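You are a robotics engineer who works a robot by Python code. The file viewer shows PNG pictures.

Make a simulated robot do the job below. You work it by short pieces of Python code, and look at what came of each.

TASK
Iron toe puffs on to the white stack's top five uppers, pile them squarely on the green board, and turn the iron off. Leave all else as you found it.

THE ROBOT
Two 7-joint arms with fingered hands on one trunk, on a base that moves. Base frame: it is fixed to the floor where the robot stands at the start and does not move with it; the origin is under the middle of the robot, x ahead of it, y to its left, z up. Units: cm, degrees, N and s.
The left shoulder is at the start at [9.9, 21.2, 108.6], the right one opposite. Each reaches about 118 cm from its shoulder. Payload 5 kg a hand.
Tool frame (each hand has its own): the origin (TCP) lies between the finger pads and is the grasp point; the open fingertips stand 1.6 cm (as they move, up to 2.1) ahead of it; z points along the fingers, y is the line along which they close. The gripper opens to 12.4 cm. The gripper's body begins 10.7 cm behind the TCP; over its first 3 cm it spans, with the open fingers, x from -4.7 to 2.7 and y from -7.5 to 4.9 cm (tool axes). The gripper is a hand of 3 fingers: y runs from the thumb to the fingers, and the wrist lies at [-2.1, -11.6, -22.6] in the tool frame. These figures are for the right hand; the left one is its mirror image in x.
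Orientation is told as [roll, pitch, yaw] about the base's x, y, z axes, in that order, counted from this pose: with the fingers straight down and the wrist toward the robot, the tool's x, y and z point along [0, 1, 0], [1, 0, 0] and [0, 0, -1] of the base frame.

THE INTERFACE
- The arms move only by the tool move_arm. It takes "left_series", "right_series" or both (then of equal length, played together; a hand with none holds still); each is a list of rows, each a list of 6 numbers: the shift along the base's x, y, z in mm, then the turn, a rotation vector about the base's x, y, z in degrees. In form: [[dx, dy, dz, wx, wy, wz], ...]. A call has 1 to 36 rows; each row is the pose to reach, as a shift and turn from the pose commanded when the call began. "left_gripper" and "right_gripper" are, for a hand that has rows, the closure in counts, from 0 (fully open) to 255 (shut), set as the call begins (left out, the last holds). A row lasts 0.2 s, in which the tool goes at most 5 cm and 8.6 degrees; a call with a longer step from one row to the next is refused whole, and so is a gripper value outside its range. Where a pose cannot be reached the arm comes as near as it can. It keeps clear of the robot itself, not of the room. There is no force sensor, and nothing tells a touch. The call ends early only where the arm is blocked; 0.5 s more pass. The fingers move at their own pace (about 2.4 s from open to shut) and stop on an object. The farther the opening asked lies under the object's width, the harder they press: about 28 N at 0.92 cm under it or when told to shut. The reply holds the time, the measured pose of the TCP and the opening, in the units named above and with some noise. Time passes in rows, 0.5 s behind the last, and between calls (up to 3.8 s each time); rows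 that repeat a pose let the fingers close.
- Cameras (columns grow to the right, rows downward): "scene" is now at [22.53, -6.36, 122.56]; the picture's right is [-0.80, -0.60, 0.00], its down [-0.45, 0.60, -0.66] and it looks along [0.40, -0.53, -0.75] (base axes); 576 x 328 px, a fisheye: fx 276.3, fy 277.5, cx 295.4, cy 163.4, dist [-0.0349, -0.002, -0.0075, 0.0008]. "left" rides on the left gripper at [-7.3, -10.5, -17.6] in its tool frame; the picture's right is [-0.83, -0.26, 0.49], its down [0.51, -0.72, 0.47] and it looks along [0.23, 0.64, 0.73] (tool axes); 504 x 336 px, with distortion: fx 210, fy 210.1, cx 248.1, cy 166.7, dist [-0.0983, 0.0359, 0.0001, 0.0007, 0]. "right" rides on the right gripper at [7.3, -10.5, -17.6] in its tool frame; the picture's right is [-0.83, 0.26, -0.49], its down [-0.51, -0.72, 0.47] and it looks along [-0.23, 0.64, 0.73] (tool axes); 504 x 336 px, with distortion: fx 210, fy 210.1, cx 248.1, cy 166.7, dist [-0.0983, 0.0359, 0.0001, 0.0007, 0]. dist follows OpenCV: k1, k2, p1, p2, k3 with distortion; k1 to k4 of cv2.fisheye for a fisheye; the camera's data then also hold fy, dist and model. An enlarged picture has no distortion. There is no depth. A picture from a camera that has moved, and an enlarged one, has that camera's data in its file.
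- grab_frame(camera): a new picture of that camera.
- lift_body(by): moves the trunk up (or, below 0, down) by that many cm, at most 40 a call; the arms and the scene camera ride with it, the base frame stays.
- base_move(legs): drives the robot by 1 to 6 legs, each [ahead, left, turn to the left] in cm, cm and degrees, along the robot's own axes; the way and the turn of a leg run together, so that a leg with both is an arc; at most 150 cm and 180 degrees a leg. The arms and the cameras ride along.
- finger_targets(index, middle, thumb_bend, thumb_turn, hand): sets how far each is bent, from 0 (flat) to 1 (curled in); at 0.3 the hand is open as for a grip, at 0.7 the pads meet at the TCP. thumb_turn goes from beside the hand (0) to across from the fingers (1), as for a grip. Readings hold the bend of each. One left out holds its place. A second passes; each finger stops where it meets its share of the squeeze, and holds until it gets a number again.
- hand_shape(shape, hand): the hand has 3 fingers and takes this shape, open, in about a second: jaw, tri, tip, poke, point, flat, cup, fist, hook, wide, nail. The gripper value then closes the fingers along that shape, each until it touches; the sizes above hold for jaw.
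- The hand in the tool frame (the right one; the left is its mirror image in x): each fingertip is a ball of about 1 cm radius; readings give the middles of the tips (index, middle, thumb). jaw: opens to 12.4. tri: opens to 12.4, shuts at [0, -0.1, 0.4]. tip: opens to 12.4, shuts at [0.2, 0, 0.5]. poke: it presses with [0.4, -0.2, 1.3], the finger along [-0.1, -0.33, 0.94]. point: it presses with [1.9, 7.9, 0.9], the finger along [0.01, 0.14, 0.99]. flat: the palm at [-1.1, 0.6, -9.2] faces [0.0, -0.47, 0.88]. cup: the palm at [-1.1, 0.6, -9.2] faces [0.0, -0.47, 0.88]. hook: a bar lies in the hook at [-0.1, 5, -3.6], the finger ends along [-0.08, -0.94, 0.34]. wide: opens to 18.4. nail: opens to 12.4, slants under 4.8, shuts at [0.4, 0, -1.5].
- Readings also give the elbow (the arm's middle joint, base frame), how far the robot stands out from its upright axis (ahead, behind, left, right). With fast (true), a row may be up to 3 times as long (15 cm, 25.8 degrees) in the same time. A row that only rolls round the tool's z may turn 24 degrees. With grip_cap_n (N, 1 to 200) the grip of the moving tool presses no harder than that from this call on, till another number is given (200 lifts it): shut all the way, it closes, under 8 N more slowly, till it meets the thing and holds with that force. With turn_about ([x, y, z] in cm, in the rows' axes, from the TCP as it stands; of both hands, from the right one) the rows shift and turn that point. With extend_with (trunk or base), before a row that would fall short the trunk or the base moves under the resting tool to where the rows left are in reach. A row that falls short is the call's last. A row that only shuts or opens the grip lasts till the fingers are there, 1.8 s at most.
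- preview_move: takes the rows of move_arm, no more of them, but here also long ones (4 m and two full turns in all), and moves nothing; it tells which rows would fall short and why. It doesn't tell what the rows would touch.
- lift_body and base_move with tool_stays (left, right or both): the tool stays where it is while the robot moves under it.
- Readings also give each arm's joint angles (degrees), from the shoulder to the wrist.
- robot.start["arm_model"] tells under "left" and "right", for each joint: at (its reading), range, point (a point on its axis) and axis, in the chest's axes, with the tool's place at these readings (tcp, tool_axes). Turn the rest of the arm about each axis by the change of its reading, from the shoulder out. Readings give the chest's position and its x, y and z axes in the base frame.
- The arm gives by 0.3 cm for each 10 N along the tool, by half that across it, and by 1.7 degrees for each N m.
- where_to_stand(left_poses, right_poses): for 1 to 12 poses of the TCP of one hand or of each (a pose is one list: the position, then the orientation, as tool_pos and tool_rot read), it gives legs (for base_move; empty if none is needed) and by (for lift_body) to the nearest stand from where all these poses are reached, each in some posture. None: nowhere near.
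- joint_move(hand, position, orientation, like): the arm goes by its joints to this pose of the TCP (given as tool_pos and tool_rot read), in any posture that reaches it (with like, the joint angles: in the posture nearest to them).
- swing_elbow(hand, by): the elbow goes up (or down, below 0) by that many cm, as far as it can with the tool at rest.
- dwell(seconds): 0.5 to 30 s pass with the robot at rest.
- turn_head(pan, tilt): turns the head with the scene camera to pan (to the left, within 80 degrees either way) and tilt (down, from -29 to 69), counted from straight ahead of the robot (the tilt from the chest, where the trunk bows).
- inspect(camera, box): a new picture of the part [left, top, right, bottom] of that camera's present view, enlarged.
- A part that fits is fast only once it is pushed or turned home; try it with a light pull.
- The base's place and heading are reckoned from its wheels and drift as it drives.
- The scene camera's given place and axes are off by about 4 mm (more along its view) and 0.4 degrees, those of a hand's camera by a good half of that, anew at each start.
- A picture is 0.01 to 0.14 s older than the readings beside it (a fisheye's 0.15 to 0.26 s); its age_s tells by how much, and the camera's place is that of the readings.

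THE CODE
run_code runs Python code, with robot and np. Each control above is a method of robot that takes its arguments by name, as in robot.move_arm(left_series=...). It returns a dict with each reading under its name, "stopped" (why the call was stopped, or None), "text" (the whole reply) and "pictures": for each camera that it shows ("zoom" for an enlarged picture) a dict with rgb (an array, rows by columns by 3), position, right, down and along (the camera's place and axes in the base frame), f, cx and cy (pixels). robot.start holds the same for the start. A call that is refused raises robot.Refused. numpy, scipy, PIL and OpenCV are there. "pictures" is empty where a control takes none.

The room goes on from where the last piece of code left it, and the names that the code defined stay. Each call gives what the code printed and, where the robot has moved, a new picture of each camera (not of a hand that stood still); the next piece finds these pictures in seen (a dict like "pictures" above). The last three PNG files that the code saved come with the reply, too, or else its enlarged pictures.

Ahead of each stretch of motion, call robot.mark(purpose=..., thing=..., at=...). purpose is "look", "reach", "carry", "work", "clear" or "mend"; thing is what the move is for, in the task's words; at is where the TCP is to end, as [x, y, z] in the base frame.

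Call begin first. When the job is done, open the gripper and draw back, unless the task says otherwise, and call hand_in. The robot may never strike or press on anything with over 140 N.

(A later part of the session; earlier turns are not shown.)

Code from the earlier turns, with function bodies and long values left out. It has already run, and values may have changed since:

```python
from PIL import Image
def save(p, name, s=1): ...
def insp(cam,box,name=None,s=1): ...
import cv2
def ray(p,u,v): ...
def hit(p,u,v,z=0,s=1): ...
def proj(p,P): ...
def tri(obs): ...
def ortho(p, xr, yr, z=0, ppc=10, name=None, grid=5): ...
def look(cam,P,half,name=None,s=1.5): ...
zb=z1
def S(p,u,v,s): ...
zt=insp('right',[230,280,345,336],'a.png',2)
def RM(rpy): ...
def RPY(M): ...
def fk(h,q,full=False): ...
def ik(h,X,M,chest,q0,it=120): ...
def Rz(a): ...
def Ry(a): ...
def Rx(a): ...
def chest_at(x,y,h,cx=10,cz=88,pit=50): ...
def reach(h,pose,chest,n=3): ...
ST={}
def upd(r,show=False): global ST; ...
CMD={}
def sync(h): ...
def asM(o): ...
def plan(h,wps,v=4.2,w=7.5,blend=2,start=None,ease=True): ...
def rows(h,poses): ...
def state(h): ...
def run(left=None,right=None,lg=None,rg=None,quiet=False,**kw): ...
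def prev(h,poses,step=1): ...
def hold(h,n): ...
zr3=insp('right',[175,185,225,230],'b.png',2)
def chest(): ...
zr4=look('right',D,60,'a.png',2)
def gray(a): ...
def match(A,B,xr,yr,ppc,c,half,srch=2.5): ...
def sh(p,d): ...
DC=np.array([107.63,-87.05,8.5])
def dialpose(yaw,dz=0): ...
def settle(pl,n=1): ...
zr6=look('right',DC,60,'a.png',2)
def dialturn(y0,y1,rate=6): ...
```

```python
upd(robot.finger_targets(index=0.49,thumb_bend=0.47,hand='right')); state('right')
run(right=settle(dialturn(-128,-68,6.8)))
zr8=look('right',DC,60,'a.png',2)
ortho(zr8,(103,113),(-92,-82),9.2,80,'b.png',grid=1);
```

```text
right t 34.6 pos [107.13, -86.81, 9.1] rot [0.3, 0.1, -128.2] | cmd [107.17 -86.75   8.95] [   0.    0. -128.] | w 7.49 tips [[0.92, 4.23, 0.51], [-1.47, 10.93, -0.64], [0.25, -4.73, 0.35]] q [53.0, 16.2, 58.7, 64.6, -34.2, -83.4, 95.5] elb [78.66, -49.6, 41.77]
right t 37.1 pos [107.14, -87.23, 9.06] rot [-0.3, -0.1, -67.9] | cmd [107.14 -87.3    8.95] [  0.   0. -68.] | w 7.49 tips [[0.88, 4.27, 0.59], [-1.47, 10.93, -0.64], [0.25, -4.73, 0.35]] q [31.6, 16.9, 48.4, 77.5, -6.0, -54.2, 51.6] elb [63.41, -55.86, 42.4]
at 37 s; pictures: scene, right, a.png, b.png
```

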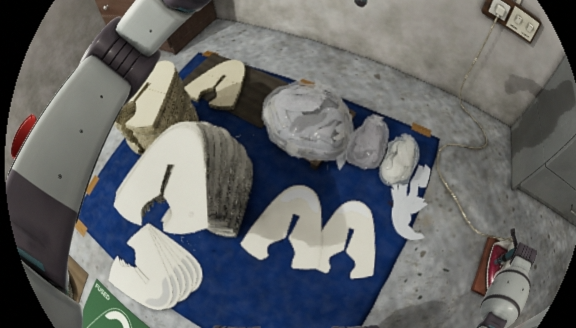

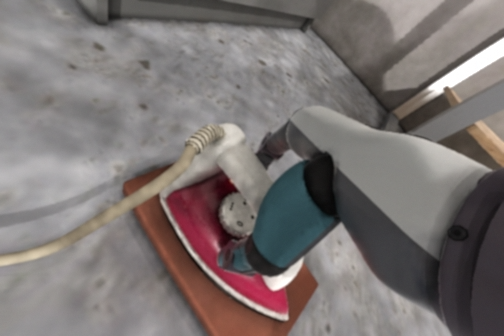

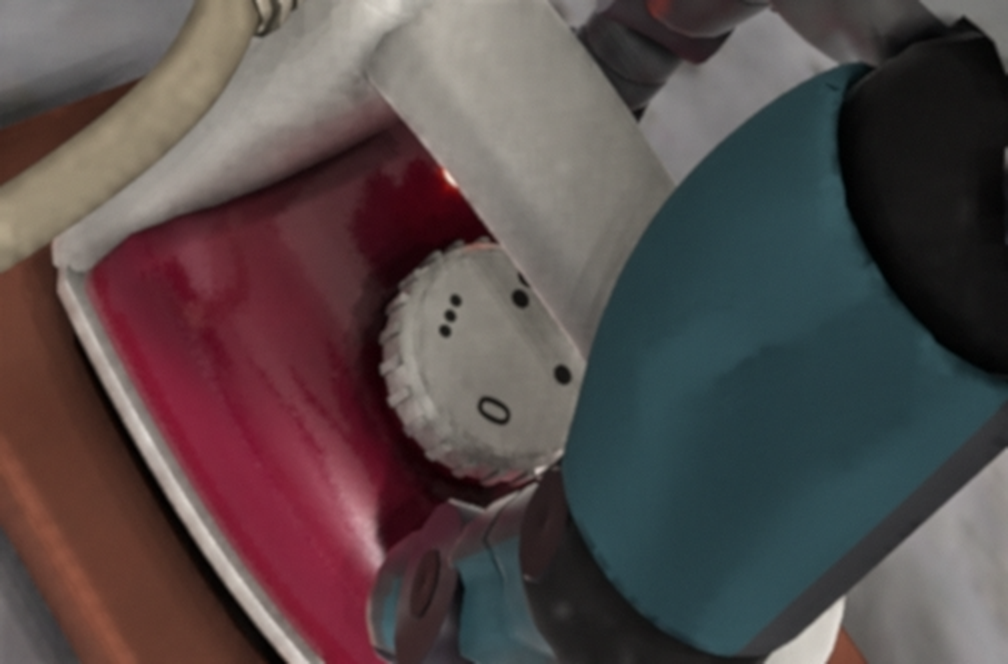

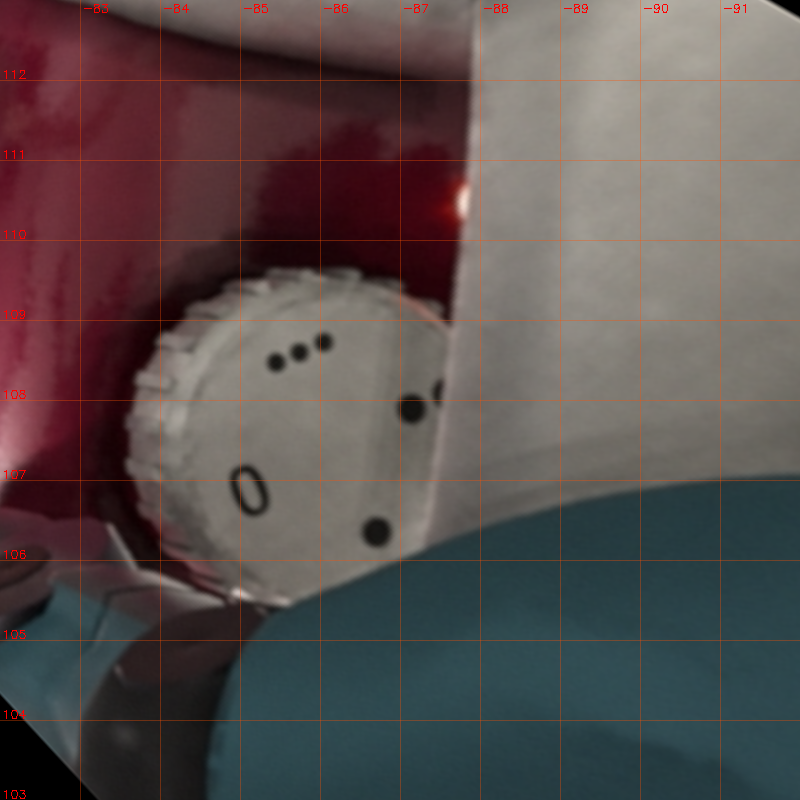

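```python
DC=np.array([107.43,-86.3,8.6])
def dialpose(yaw,dz=0):
    M=RM([0,0,yaw]); return (DC-M@np.array([0.72,-0.15,0.5])+[0,0,dz],M)
run(right=plan('right',[dialpose(-68)+(1,)],ease=False),quiet=True)
upd(robot.finger_targets(index=0.61,thumb_bend=0.61,hand='right')); state('right')
run(right=dialturn(-68,-128))
upd(robot.finger_targets(index=0.49,thumb_bend=0.47,hand='right'))
run(right=settle(dialturn(-128,-68,6.8)))
zr8=look('right',DC,60,'a.png',2)
ortho(zr8,(103,113),(-92,-82),9.2,80,'b.png',grid=1);
```

```text
right t 38.6 pos [106.87, -86.83, 9.13] rot [-0.1, 0.0, -68.0] | cmd [106.82 -86.71   9.1 ] [  0.   0. -68.] | w 4.34 tips [[0.85, 2.84, 0.68], [-1.47, 10.93, -0.64], [0.48, -2.81, 0.47]] q [31.2, 16.1, 48.4, 78.8, -6.2, -54.7, 51.8] elb [62.8, -55.72, 41.8]
right t 41.3 pos [106.88, -85.94, 9.1] rot [0.1, -0.1, -128.0] | cmd [106.77 -85.97   9.1 ] [   0.    0. -128.] | w 4.34 tips [[0.85, 2.84, 0.68], [-1.47, 10.93, -0.64], [0.52, -2.86, 0.42]] q [53.0, 15.1, 59.2, 66.1, -35.0, -83.7, 94.8] elb [78.05, -48.84, 41.01]
right t 44.9 pos [106.78, -86.65, 9.21] rot [0.1, 0.1, -68.2] | cmd [106.82 -86.71   9.1 ] [  0.   0. -68.] | w 7.48 tips [[0.85, 4.22, 0.47], [-1.47, 10.93, -0.64], [0.19, -4.7, 0.45]] q [31.4, 15.8, 48.9, 78.9, -6.1, -54.6, 51.3] elb [62.77, -55.52, 41.73]
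at 45 s; pictures: scene, right, a.png, b.png
```

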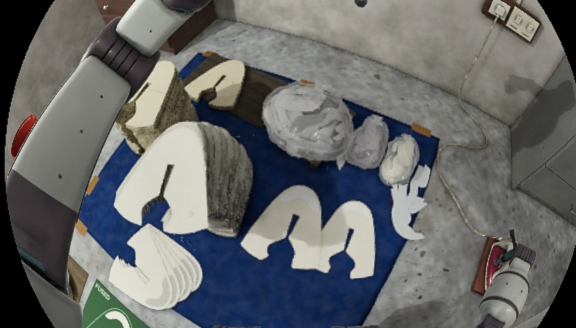

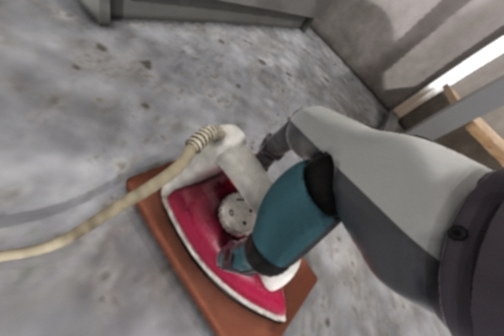

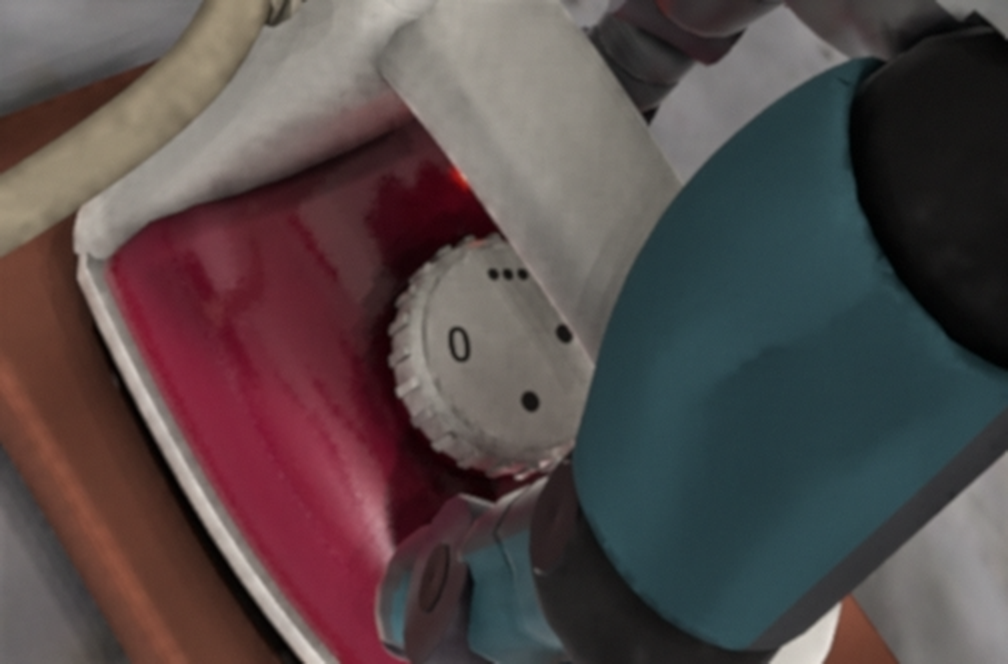

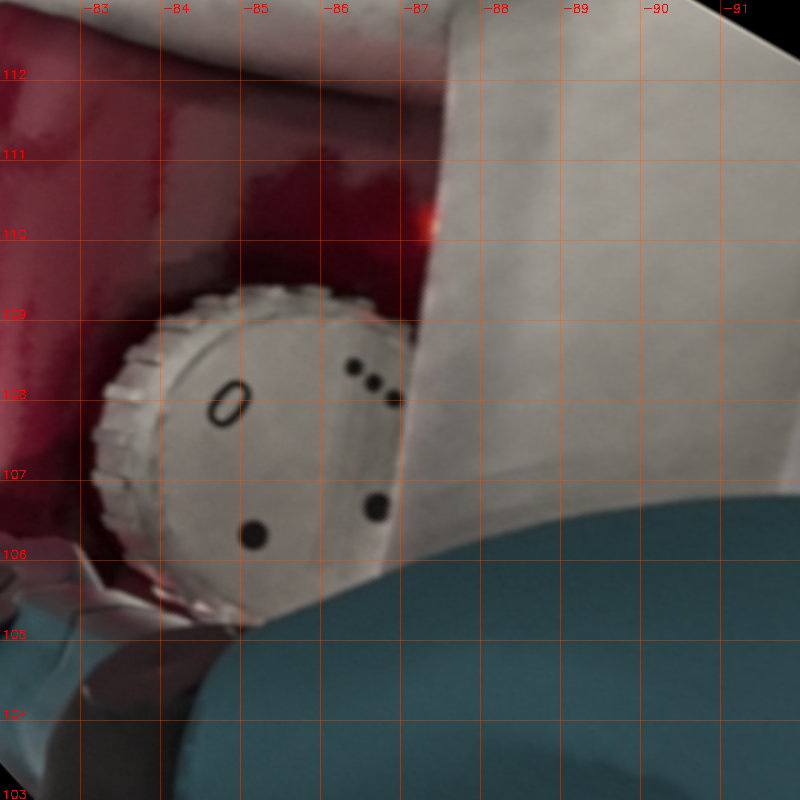

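```python
DC=np.array([107.3,-86.05,8.6])
run(right=plan('right',[dialpose(-67)+(1,)],ease=False),quiet=True)
upd(robot.finger_targets(index=0.61,thumb_bend=0.61,hand='right'))
run(right=dialturn(-67,-128))
robot.mark(purpose='clear',thing="iron's dial",at=[104,-84,19])
upd(robot.finger_targets(index=0.47,thumb_bend=0.45,hand='right'))
run(right=settle(plan('right',[dialpose(-120,3),dialpose(-100,8),([103,-84,20],[0,0,-70])])))
zr8=look('right',DC,50,'a.png',2)
ortho(zr8,(103,113),(-92,-82),9.2,80,'b.png',grid=1)
ziG=look('scene',[107,-87,9],14,'c.png',1.6)
```

```text
right t 49.6 pos [106.61, -85.66, 9.29] rot [0.0, 0.0, -128.0] | cmd [106.64 -85.72   9.1 ] [   0.    0. -128.] | w 4.24 tips [[0.89, 2.85, 0.64], [-1.47, 10.93, -0.64], [0.57, -2.82, 0.52]] q [53.7, 14.3, 60.4, 66.6, -36.3, -83.4, 94.0] elb [78.4, -47.95, 41.18]
right t 53.1 pos [102.99, -83.85, 20.15] rot [0.0, 0.0, -70.0] | cmd [103. -84.  20.] [  0.   0. -70.] | w 8.01 tips [[0.84, 4.54, 0.52], [-1.47, 10.93, -0.64], [0.16, -4.94, 0.34]] q [24.8, 12.3, 51.3, 99.7, -3.3, -69.4, 51.0] elb [56.92, -55.11, 42.75]
at 53 s; pictures: scene, right, a.png, b.png, c.png
```

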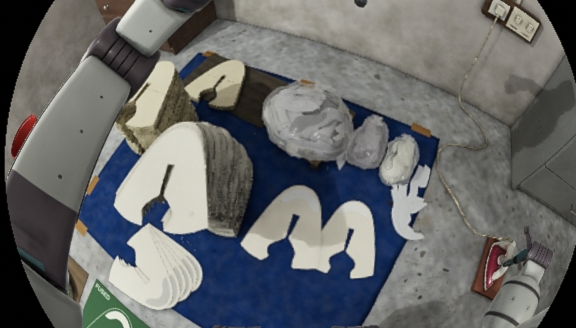

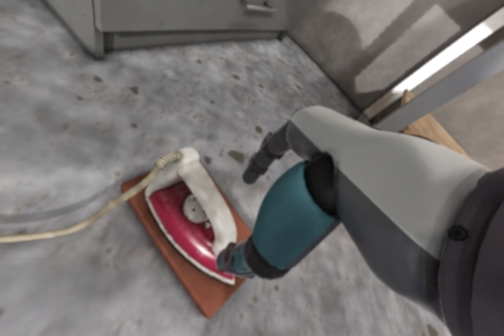

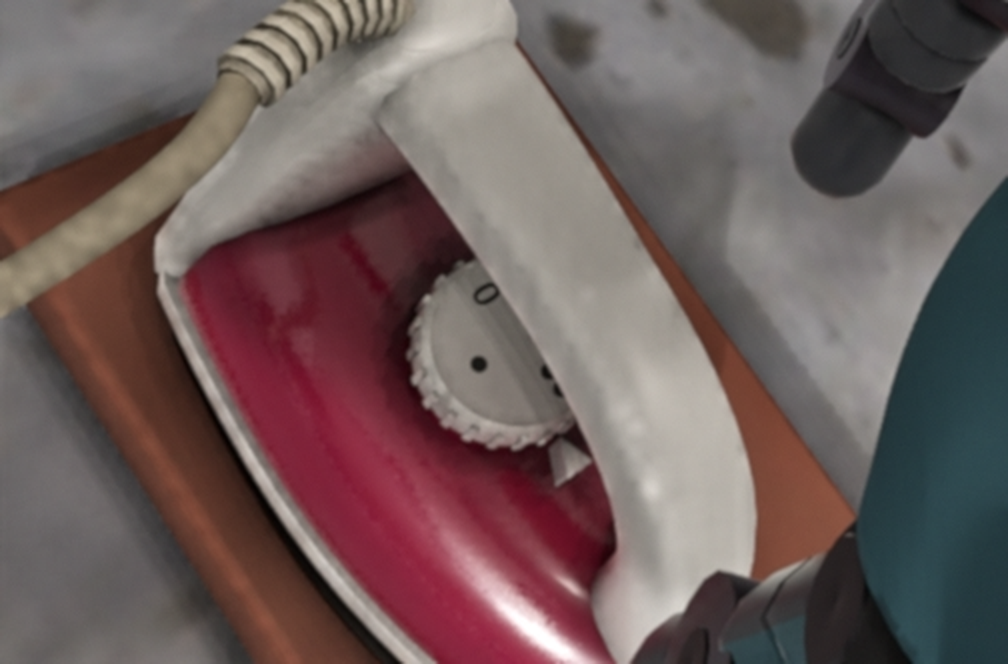

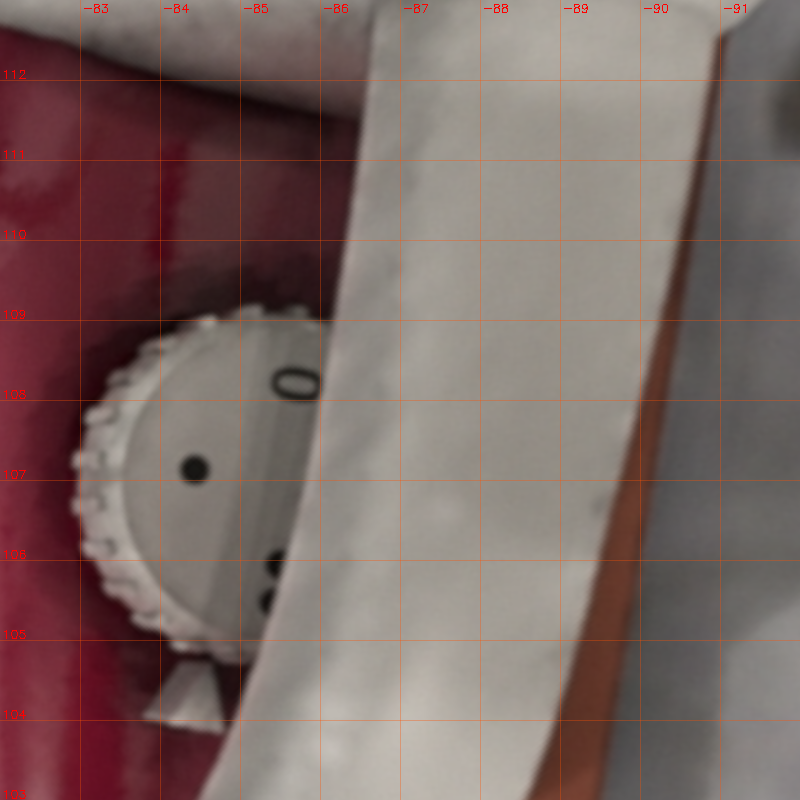

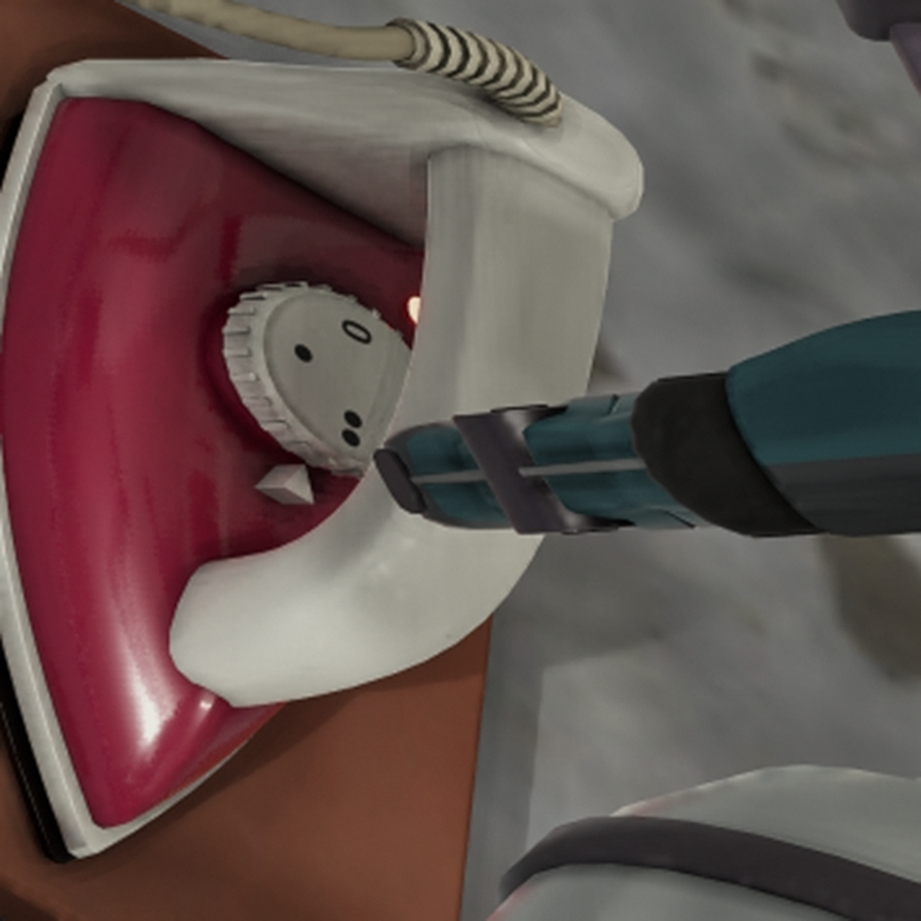

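```python
robot.mark(purpose='reach',thing='toe puff',at=[62,-78,1])
upd(robot.hand_shape(shape='nail',hand='right'))
pl=settle(plan('right',[([88,-82,22],[0,0,-35]),([60,-79,13],[0,0,21])]))
prev('right',pl)
run(right=pl,rg=160)
zt1=insp('right',[110,160,290,336],'a.png',2)
ortho(zt1,(40,75),(-95,-62),0.5,28,'b.png',grid=2);
```

```text
every row is in reach
right fingertips at the last pose, as now bent (base frame): [[66.6, -76.4, 12.8], [60.1, -80.3, 18.2], [53.2, -81.6, 12.9]]
right t 57.5 pos [60.08, -78.92, 13.02] rot [-0.1, -0.1, 21.3] | cmd [ 60. -79.  13.] [ 0.  0. 21.] | w 4.69 tips [[0.34, 3.22, -1.43], [-1.3, -0.4, -5.69], [0.28, -3.41, -1.66]] q [-37.9, 41.5, 4.2, 87.3, 35.1, 31.3, 9.0] elb [45.85, -80.1, 79.32]
at 58 s; pictures: scene, right, a.png, b.png
```

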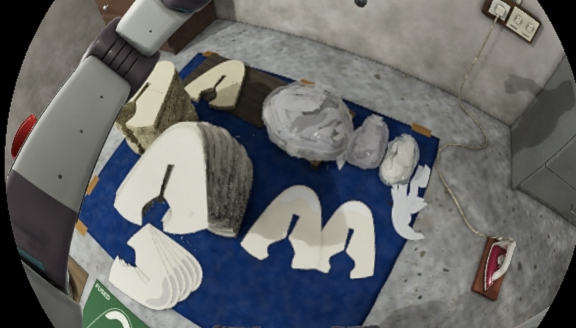

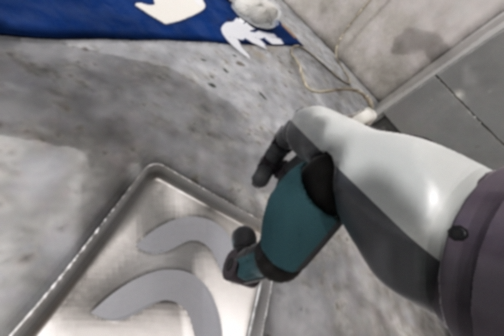

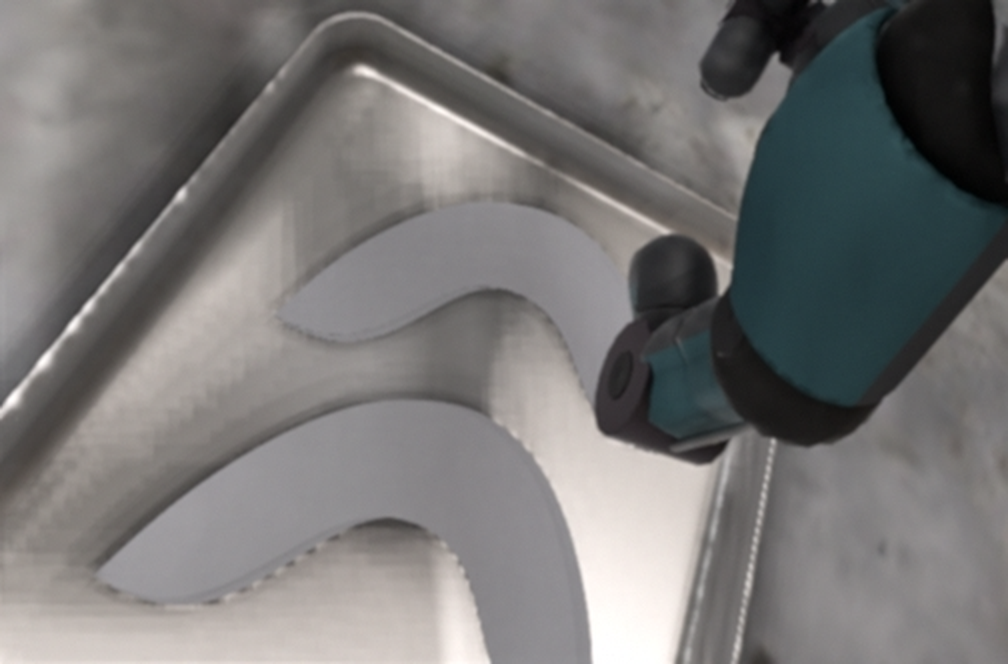

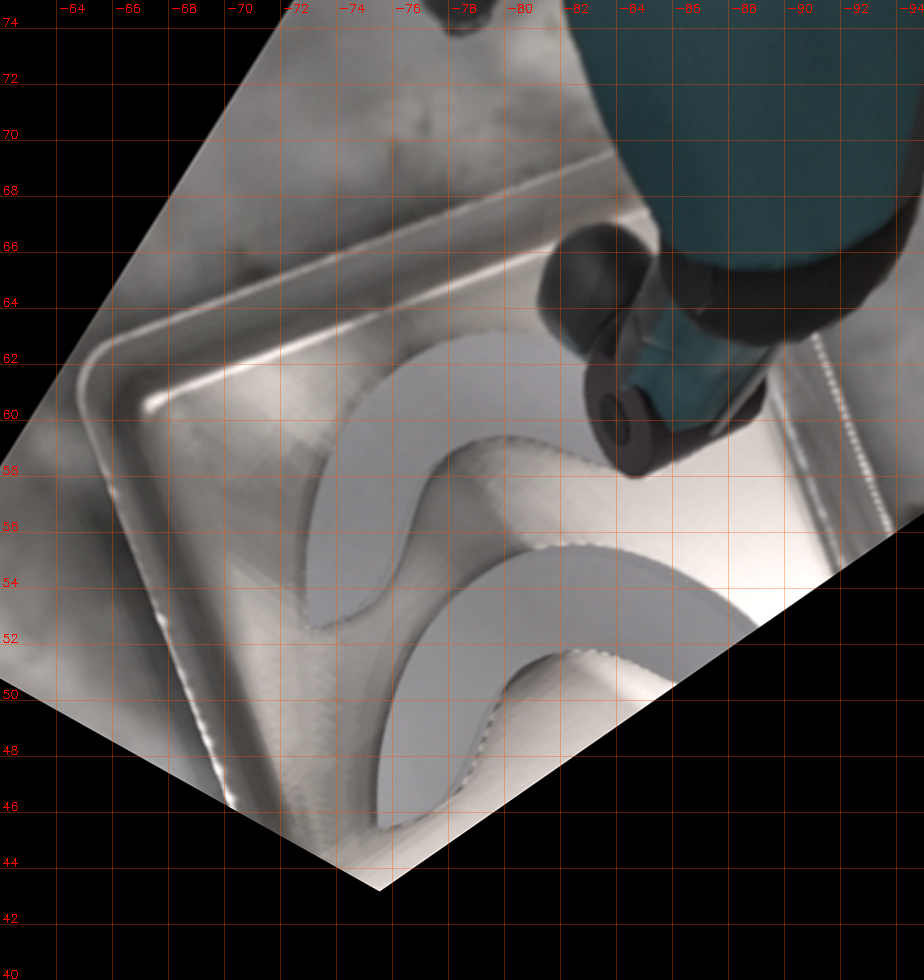

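```python
a=look('right',[53.5,-74,0.5],22,'a.png',2)
b=look('right',[46.5,-77,0.5],26,'b.png',2)
c=look('right',[52,-84,0.5],30,'c.png',2)
```

```text
at 58 s; pictures: a.png, b.png, c.png
```

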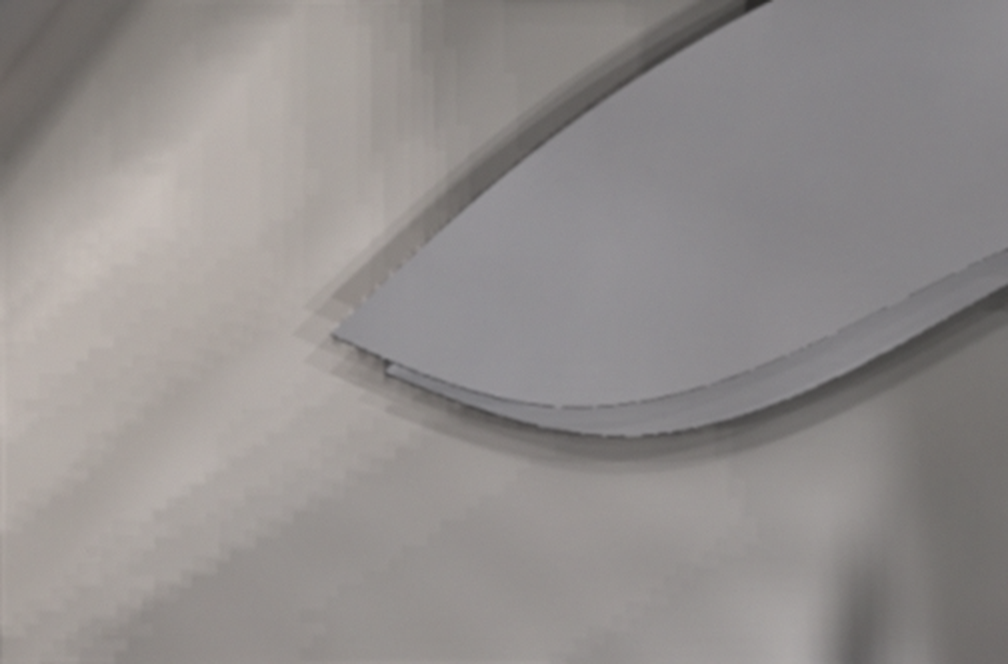

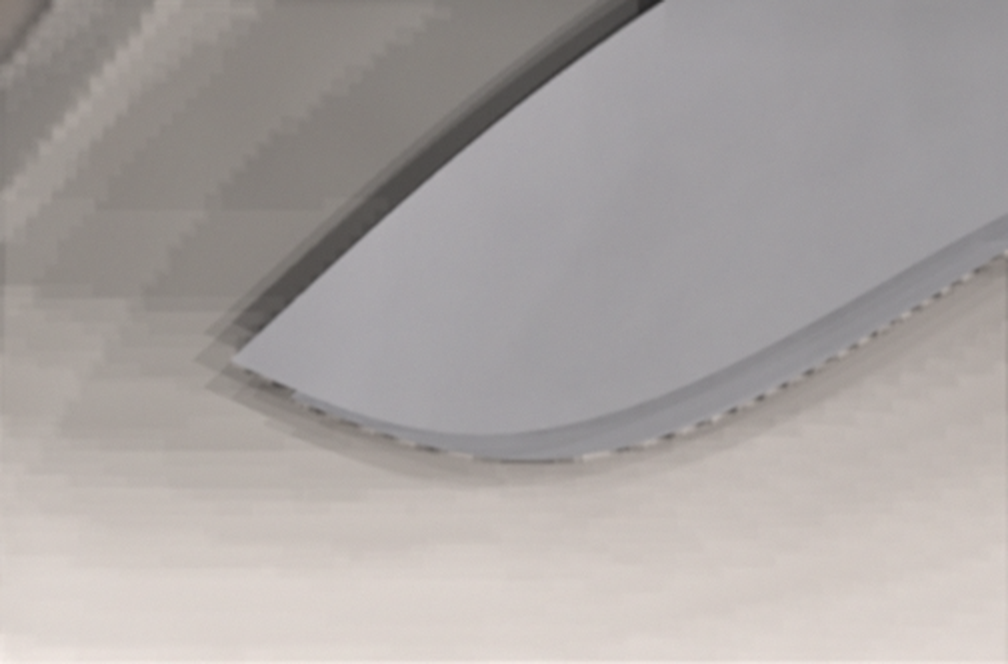

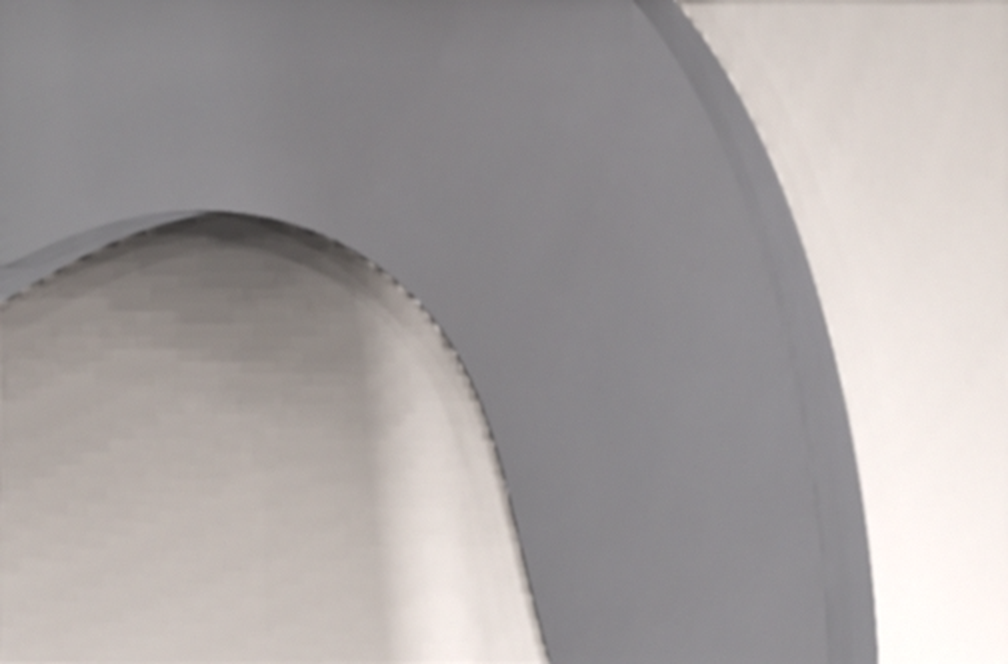

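```python
def tool2w(h,v,meas=True):
    P=np.array(ST[h+'_tool_pos']);M=RM(ST[h+'_tool_rot']); return P+np.atleast_2d(v)@M.T
tips=tool2w('right',ST['right_fingertips']);print(tips)
a=look('right',tips[0],25,'a.png',2); print(proj(a,tips[0])*2, a['f'])
b=look('right',tips[2],28,'b.png',2); print(proj(b,tips[2])*2, b['f'])
c=look('scene',[107,-87,9],16,'c.png',1.5)
ziH=c
```

```text
[[ 62.95 -77.43  14.46]
 [ 60.17 -80.27  18.71]
 [ 56.8  -79.9   14.67]]
[[498.78 324.87]] 1385.2
[[510.28 331.3 ]] 1200.0
at 58 s; pictures: a.png, b.png, c.png
```

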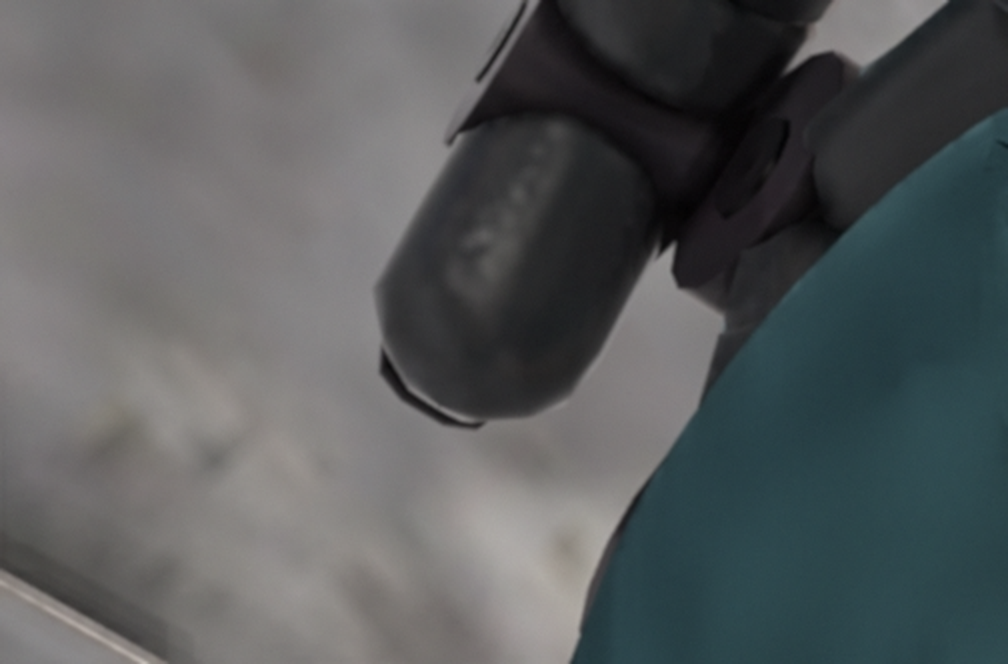

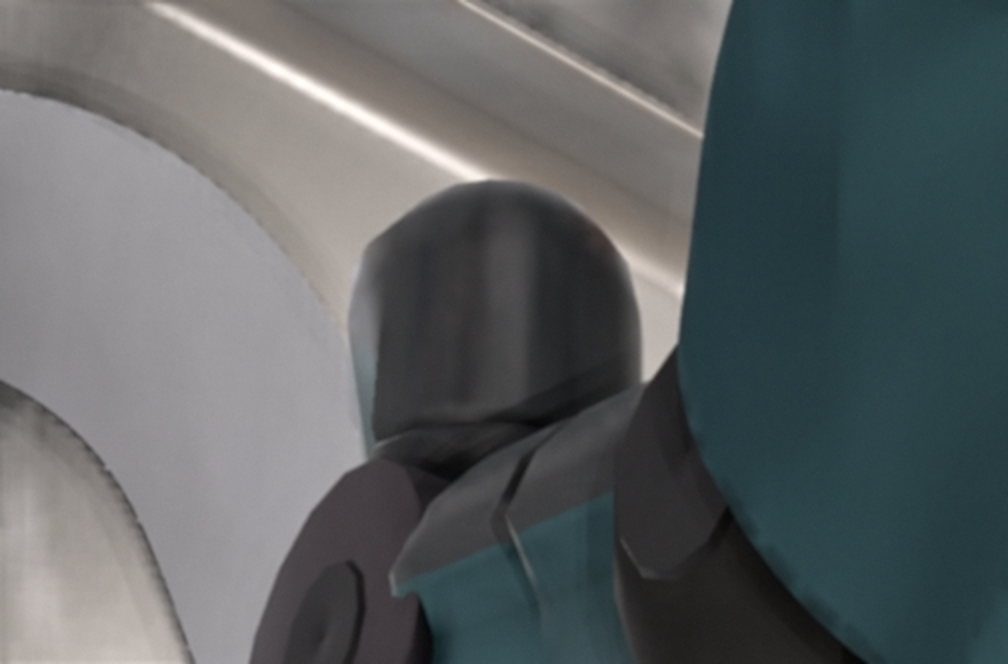

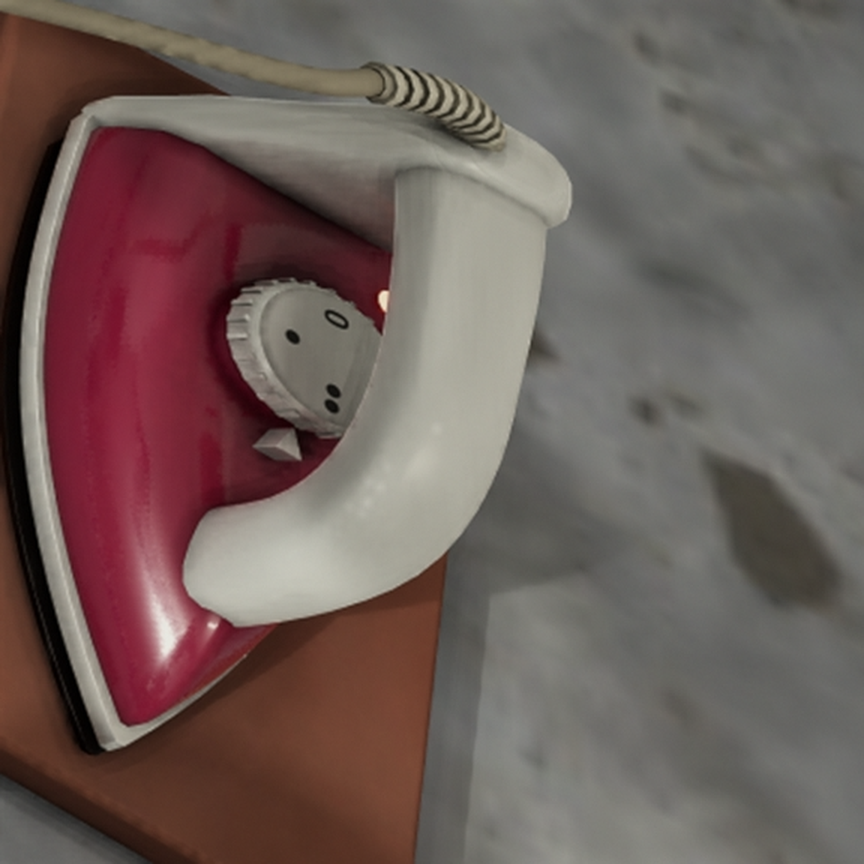

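```python
ppc=40;xr=(0.,36.);yr=(30.,65.)
A=ortho(zb,xr,yr,0.4,ppc,grid=0)
g=A[...,0].astype(np.float32); m=(g>135).astype(np.uint8)
def px2w(c,xr,yr,ppc): return np.stack([xr[1]-(c[:,1]+.5)/ppc,yr[1]-(c[:,0]+.5)/ppc],-1)
m2=(cv2.GaussianBlur(g,(0,0),1.5)>100).astype(np.uint8)
cs,hi=cv2.findContours(m2,cv2.RETR_TREE,cv2.CHAIN_APPROX_NONE)
ar=[cv2.contourArea(c) for c in cs];o=np.argsort(ar)[::-1];print([ar[i]/ppc**2 for i in o[:5]])
outer=px2w(cs[o[0]][:,0].astype(float),xr,yr,ppc);inner=px2w(cs[o[1]][:,0].astype(float),xr,yr,ppc)
from scipy.spatial import cKDTree
UP=(outer+inner[cKDTree(inner).query(outer)[1]])/2
cs2,_=cv2.findContours(m,cv2.RETR_LIST,cv2.CHAIN_APPROX_NONE)
c=[c for c in cs2 if 35<cv2.contourArea(c)/ppc**2<70][0]; PF=px2w(c[:,0].astype(float),xr,yr,ppc)
from scipy.optimize import minimize
def R2(a): a=np.radians(a);return np.array([[np.cos(a),-np.sin(a)],[np.sin(a),np.cos(a)]])
def symcost(x,P):
    L=(P-[20,x[0]])@R2(x[1]);return np.mean(cKDTree(L).query(L*[1,-1])[0]**2)
s=minimize(symcost,[46.2,-4],args=(UP,),method='Nelder-Mead');print(s.x,s.fun**.5)
L=(UP-[20,s.x[0]])@R2(s.x[1]);x0=L[:,0].max();UPL=L-[x0,0];PFL=(PF-[20,s.x[0]])@R2(s.x[1])-[x0,0]
BOARD0=(np.array([20,s.x[0]])+R2(s.x[1])@[x0,0],s.x[1]);print('board tip',BOARD0)
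print('upper',UPL.min(0),UPL.max(0),'puff',PFL.min(0),PFL.max(0),'band',PFL[abs(PFL[:,1])<.05][:,0])
def resamp(P,step):
    P=np.r_[P,P[:1]];P=np.stack([np.convolve(np.r_[P[-4:,j],P[:,j],P[:4,j]],np.ones(9)/9,'valid') for j in (0,1)],-1)
    d=np.r_[0,np.cumsum(np.linalg.norm(np.diff(P,axis=0),axis=1))];t=np.arange(0,d[-1]-step/2,step)
    return np.stack([np.interp(t,d,P[:,j]) for j in (0,1)],-1)
UPT=resamp(UPL,.25);PFT=resamp(PFL-[PFL[:,0].max(),0],.15)
def cen(P):
    M=cv2.moments(P.astype(np.float32));return M['m00'],M['m10']/M['m00'],M['m01']/M['m00']
print(cen(UPT),cen(PFT))
for x in (-10,-15,-20,-22,-24,-26,-28): print(x,np.unique(UPT[(abs(UPT[:,0]-x)<.13)&(UPT[:,1]>0)][:,1].round(1)))
```

```text
[584.921875, 543.4784375, 56.3465625, 5.5765625, 3.4875]
[46.33 -3.91] 0.018322698882908762
board tip (array([33.34, 45.42]), np.float64(-3.914782305475696))
upper [-30.59 -15.27] [ 0.   15.27] puff [-8.35 -7.66] [-1.08  7.66] band [-4.62 -4.61 -4.64 -4.64 -1.1  -1.11 -1.11 -1.11]
(564.6561071768675, -16.53486653741537, -0.002595853564009643) (54.570420028058145, -3.5840973512491776, 0.008866476688183808)
-10 [9.6 9.7]
-15 [ 1.1 11.5]
-20 [ 0.9 13.2]
-22 [ 1.5  1.7 13.8]
-24 [ 3.7 14.5]
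-26 [ 4.9 15. ]
-28 [ 4.5 13.8 14. ]
at 58 s; pictures: none, as the robot has not moved
```

```python
from scipy.ndimage import map_coordinates, gaussian_filter, gaussian_filter1d
from scipy.optimize import least_squares
def place(T,pose): return T@R2(pose[2]).T+np.array(pose[:2])
def normals(T):
    d=np.roll(T,-1,0)-np.roll(T,1,0);n=np.stack([d[:,1],-d[:,0]],-1);n/=np.linalg.norm(n,axis=1)[:,None]
    area=np.sum(T[:,0]*np.roll(T[:,1],-1)-np.roll(T[:,0],-1)*T[:,1]);return n*np.sign(area)
def fit(p,T,pose,z,rs=(1.0,.5,.25),sel=None,chan=None,thr=1.0,sign=0,sg=.04,verbose=True):
    img=p['rgb'].astype(np.float32); g=img.mean(-1) if chan is None else img@np.array(chan,np.float32)
    g=gaussian_filter(g,.7);N=normals(T);pose=np.array(pose,float);H,W=g.shape
    if sel is not None: T=T[sel];N=N[sel]
    for r_ in rs:
        P=place(T,pose);n=N@R2(pose[2]).T;s=np.arange(-r_-.1,r_+.1,.02)
        Q=P[:,None]+n[:,None]*s[None,:,None];uv=proj(p,np.c_[Q.reshape(-1,2),np.full(Q.shape[0]*Q.shape[1],z)]).reshape(len(P),-1,2)
        ok=(uv[...,0]>1).all(1)&(uv[...,0]<W-2).all(1)&(uv[...,1]>1).all(1)&(uv[...,1]<H-2).all(1)
        pr=map_coordinates(g,[uv[...,1],uv[...,0]],order=1);pr=gaussian_filter1d(pr,1.5,axis=0)
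        d=gaussian_filter1d(pr,sg/.02,axis=1,order=1)*5
        d=abs(d) if sign==0 else d*sign
        d=d[:,5:-5];k=d.argmax(1);w=d.max(1);ok&=w>thr;E=P+n*s[5:-5][k][:,None]
        f=lambda x:(((place(T,x)-E)*n).sum(1))[ok]
        sol=least_squares(f,pose,loss='cauchy',f_scale=max(.04,r_/6));pose=sol.x
    res=f(pose)
    if verbose: print('fit',pose,'n',ok.sum(),'/',len(ok),'inl',(abs(res)<.08).sum(),'med',np.median(abs(res)).round(3))
    return pose
def overlay(p,items,name,s=2,dots=True):
    im=np.array(Image.fromarray(p['rgb'].astype(np.uint8)).resize((int(p['rgb'].shape[1]*s),int(p['rgb'].shape[0]*s)),Image.LANCZOS))
    cols=[(255,0,0),(0,200,0),(0,100,255),(255,160,0),(255,0,255)]
    for i,(T,pose,z) in enumerate(items):
        uv=(proj(p,np.c_[place(T,pose),np.full(len(T),z)])+.5)*s-.5
        for u,v in uv[::2]:
            if abs(u)<5000 and abs(v)<5000: cv2.circle(im,(int(round(u)),int(round(v))),1,cols[i%5],-1)
    Image.fromarray(im).save(name)
zt2=insp('right',[80,200,260,336])
pf_far=fit(zt2,PFT,[63,-78.3,21],.4);pf_mid=fit(zt2,PFT,[55.4,-81.2,21],.4)
overlay(zt2,[(PFT,pf_far,.4),(PFT,pf_mid,.4)],'a.png')
print('start view',fit(zt,PFT,[54,-81,21],.4),fit(zt,PFT,[46.5,-84,21],.4))
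```

```text
fit [ 62.35 -77.06  24.46] n 262 / 268 inl 147 med 0.061
fit [ 55.08 -80.19  24.35] n 191 / 268 inl 117 med 0.025
fit [ 53.64 -80.26  20.25] n 215 / 268 inl 119 med 0.043
fit [ 46.4  -83.08  20.13] n 158 / 268 inl 108 med 0.017
start view [ 53.64 -80.26  20.25] [ 46.4  -83.08  20.13]
at 58 s; pictures: a.png
```

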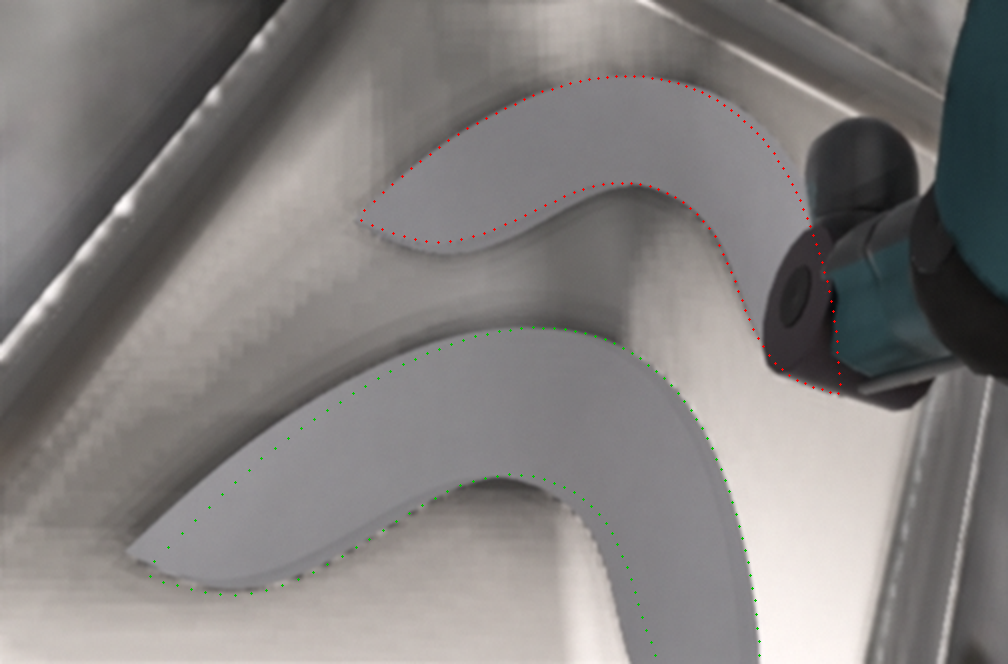

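```python
def at(pt,ori,off):
    M=asM(ori); return (np.array(pt,float)-M@np.array(off,float),M)
def loc(pose,x,y=0,z=0): return np.r_[np.array(pose[:2])+R2(pose[2])@[x,y],z]
top=np.array([55.25,-79.8,22.])
oriD=[0,8,22]
IDX=np.array([0.2,4.1,0.5])
run(right=settle(plan('right',[at(loc(top,-1.5,0,3.4),oriD,IDX)],v=2.2)),rg=125)
print(tool2w('right',ST['right_fingertips']))
zt3=look('right',loc(top,-3,2,.4),95,'a.png',2)
```

```text
right t 59.6 pos [50.37, -82.09, 4.64] rot [-0.1, 7.9, 21.7] | cmd [ 50.23 -82.04   4.47] [ 0.  8. 22.] | w 6.32 tips [[-0.12, 4.12, -0.2], [-1.3, -0.4, -5.69], [0.12, -4.27, -0.42]] q [-25.9, 39.4, -8.3, 69.5, 30.2, 33.5, 12.4] elb [45.52, -78.25, 71.61]
[[ 54.23 -80.68   4.27]
 [ 51.21 -83.15  10.33]
 [ 46.45 -83.52   5.64]]
at 60 s; pictures: scene, right, a.png
```

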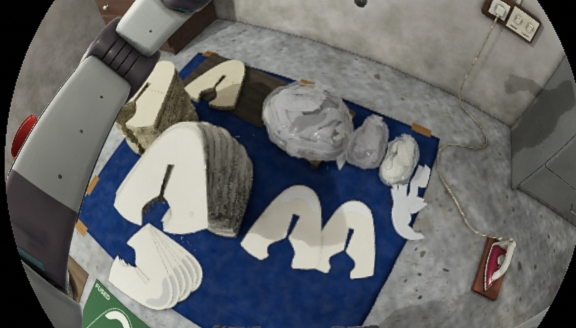

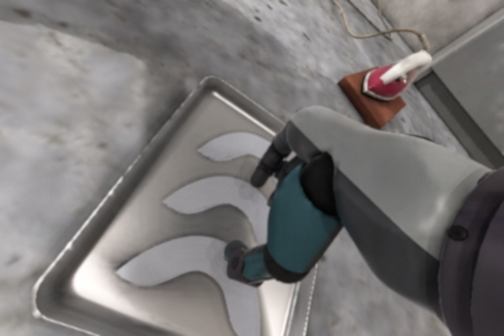

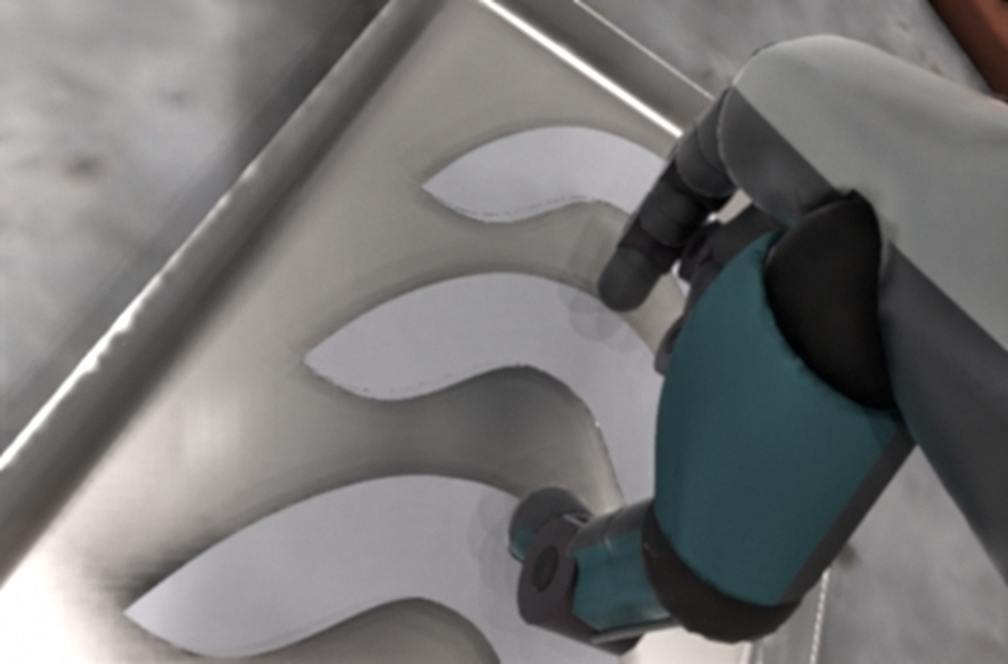

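```python
print(tri([S(zt3,303,361,2),S(zt2,127,551,2)]),tri([S(zt3,422,188,2),S(zt2,358,218,2)]))
zt4=insp('right',[100,150,290,336])
for p0 in ([62.35,-77.06,24.46],top,[47.8,-82.6,22]): fit(zt4,PFT,p0,.4,rs=(.6,.3,.15))
IDX=np.array([-0.1,4.12,-0.2])
def tipw(h,i): return tool2w(h,ST[h+'_fingertips'][i])[0]
for zc in (1.7,1.4,1.2):
    run(right=settle(plan('right',[at(loc(top,-1.5,0,zc),oriD,IDX)],v=1.2,blend=1)),quiet=True)
    print(zc,'dz',round(ST['right_tool_pos'][2]-CMD['right'][0][2],2),'tip',tipw('right',0),ST['right_fingertips'][0],ST['right_tool_rot'])
    if tipw('right',0)[2]-zc>.25: break
```

```text
(array([ 45.43, -75.56,   0.82]), [0.021198236188120254, 0.021198236188151354]) (array([ 52.59, -73.09,   0.58]), [0.0179080464585539, 0.017908046458583255])
fit [ 62.65 -77.17  26.66] n 119 / 268 inl 74 med 0.038
fit [ 55.03 -79.97  21.9 ] n 245 / 268 inl 141 med 0.062
fit [ 47.5  -83.1   17.82] n 250 / 268 inl 155 med 0.055
1.7 dz -0.12 tip [ 53.9  -80.46   1.61] [-0.12, 4.12, -0.2] [0.0, 7.7, 21.7]
1.4 dz 0.16 tip [ 53.89 -80.16   1.67] [0.16, 4.08, -0.26] [0.0, 7.5, 21.7]
at 62 s; pictures: scene, right, 145_zoom.png
```

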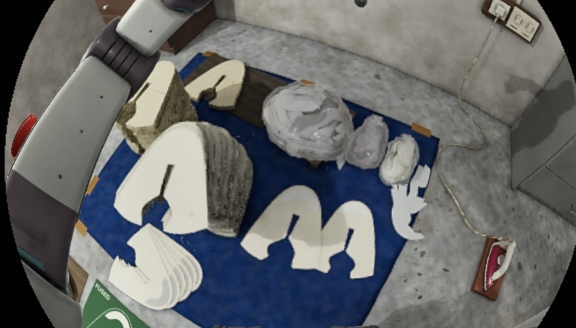

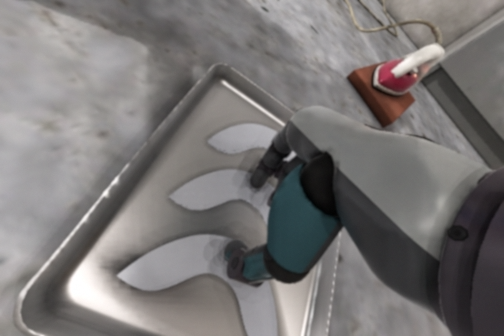

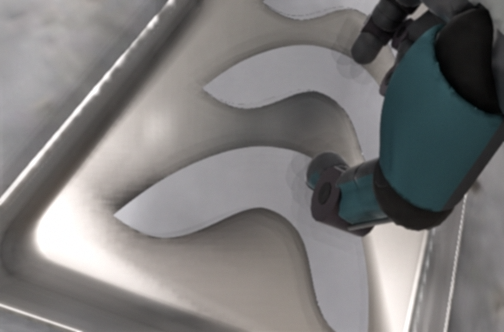

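```python
robot.mark(purpose='work',thing='toe puff',at=[49,-82.6,1.8])
za=look('right',loc(top,-3,2,.6),50,'a.png',2)
run(right=settle(plan('right',[at(loc(top,-1.6,0,1.56),oriD,IDX)+(.2,),at(loc(top,-3.3,0,1.56),oriD,IDX)+(.45,)],blend=1)))
print(tipw('right',0))
zb_=look('right',loc(top,-3,2,.6),50,'b.png',2)
```

```text
right t 63.1 pos [48.32, -82.52, 1.99] rot [-0.1, 7.8, 21.6] | cmd [ 48.34 -82.48   1.94] [ 0.  8. 22.] | w 6.31 tips [[0.06, 4.14, -0.25], [-1.3, -0.4, -5.69], [0.12, -4.27, -0.42]] q [-21.4, 37.6, -11.6, 62.7, 28.3, 36.5, 13.7] elb [45.55, -76.79, 68.87]
[ 52.14 -80.94   1.68]
at 63 s; pictures: scene, right, a.png, b.png
```

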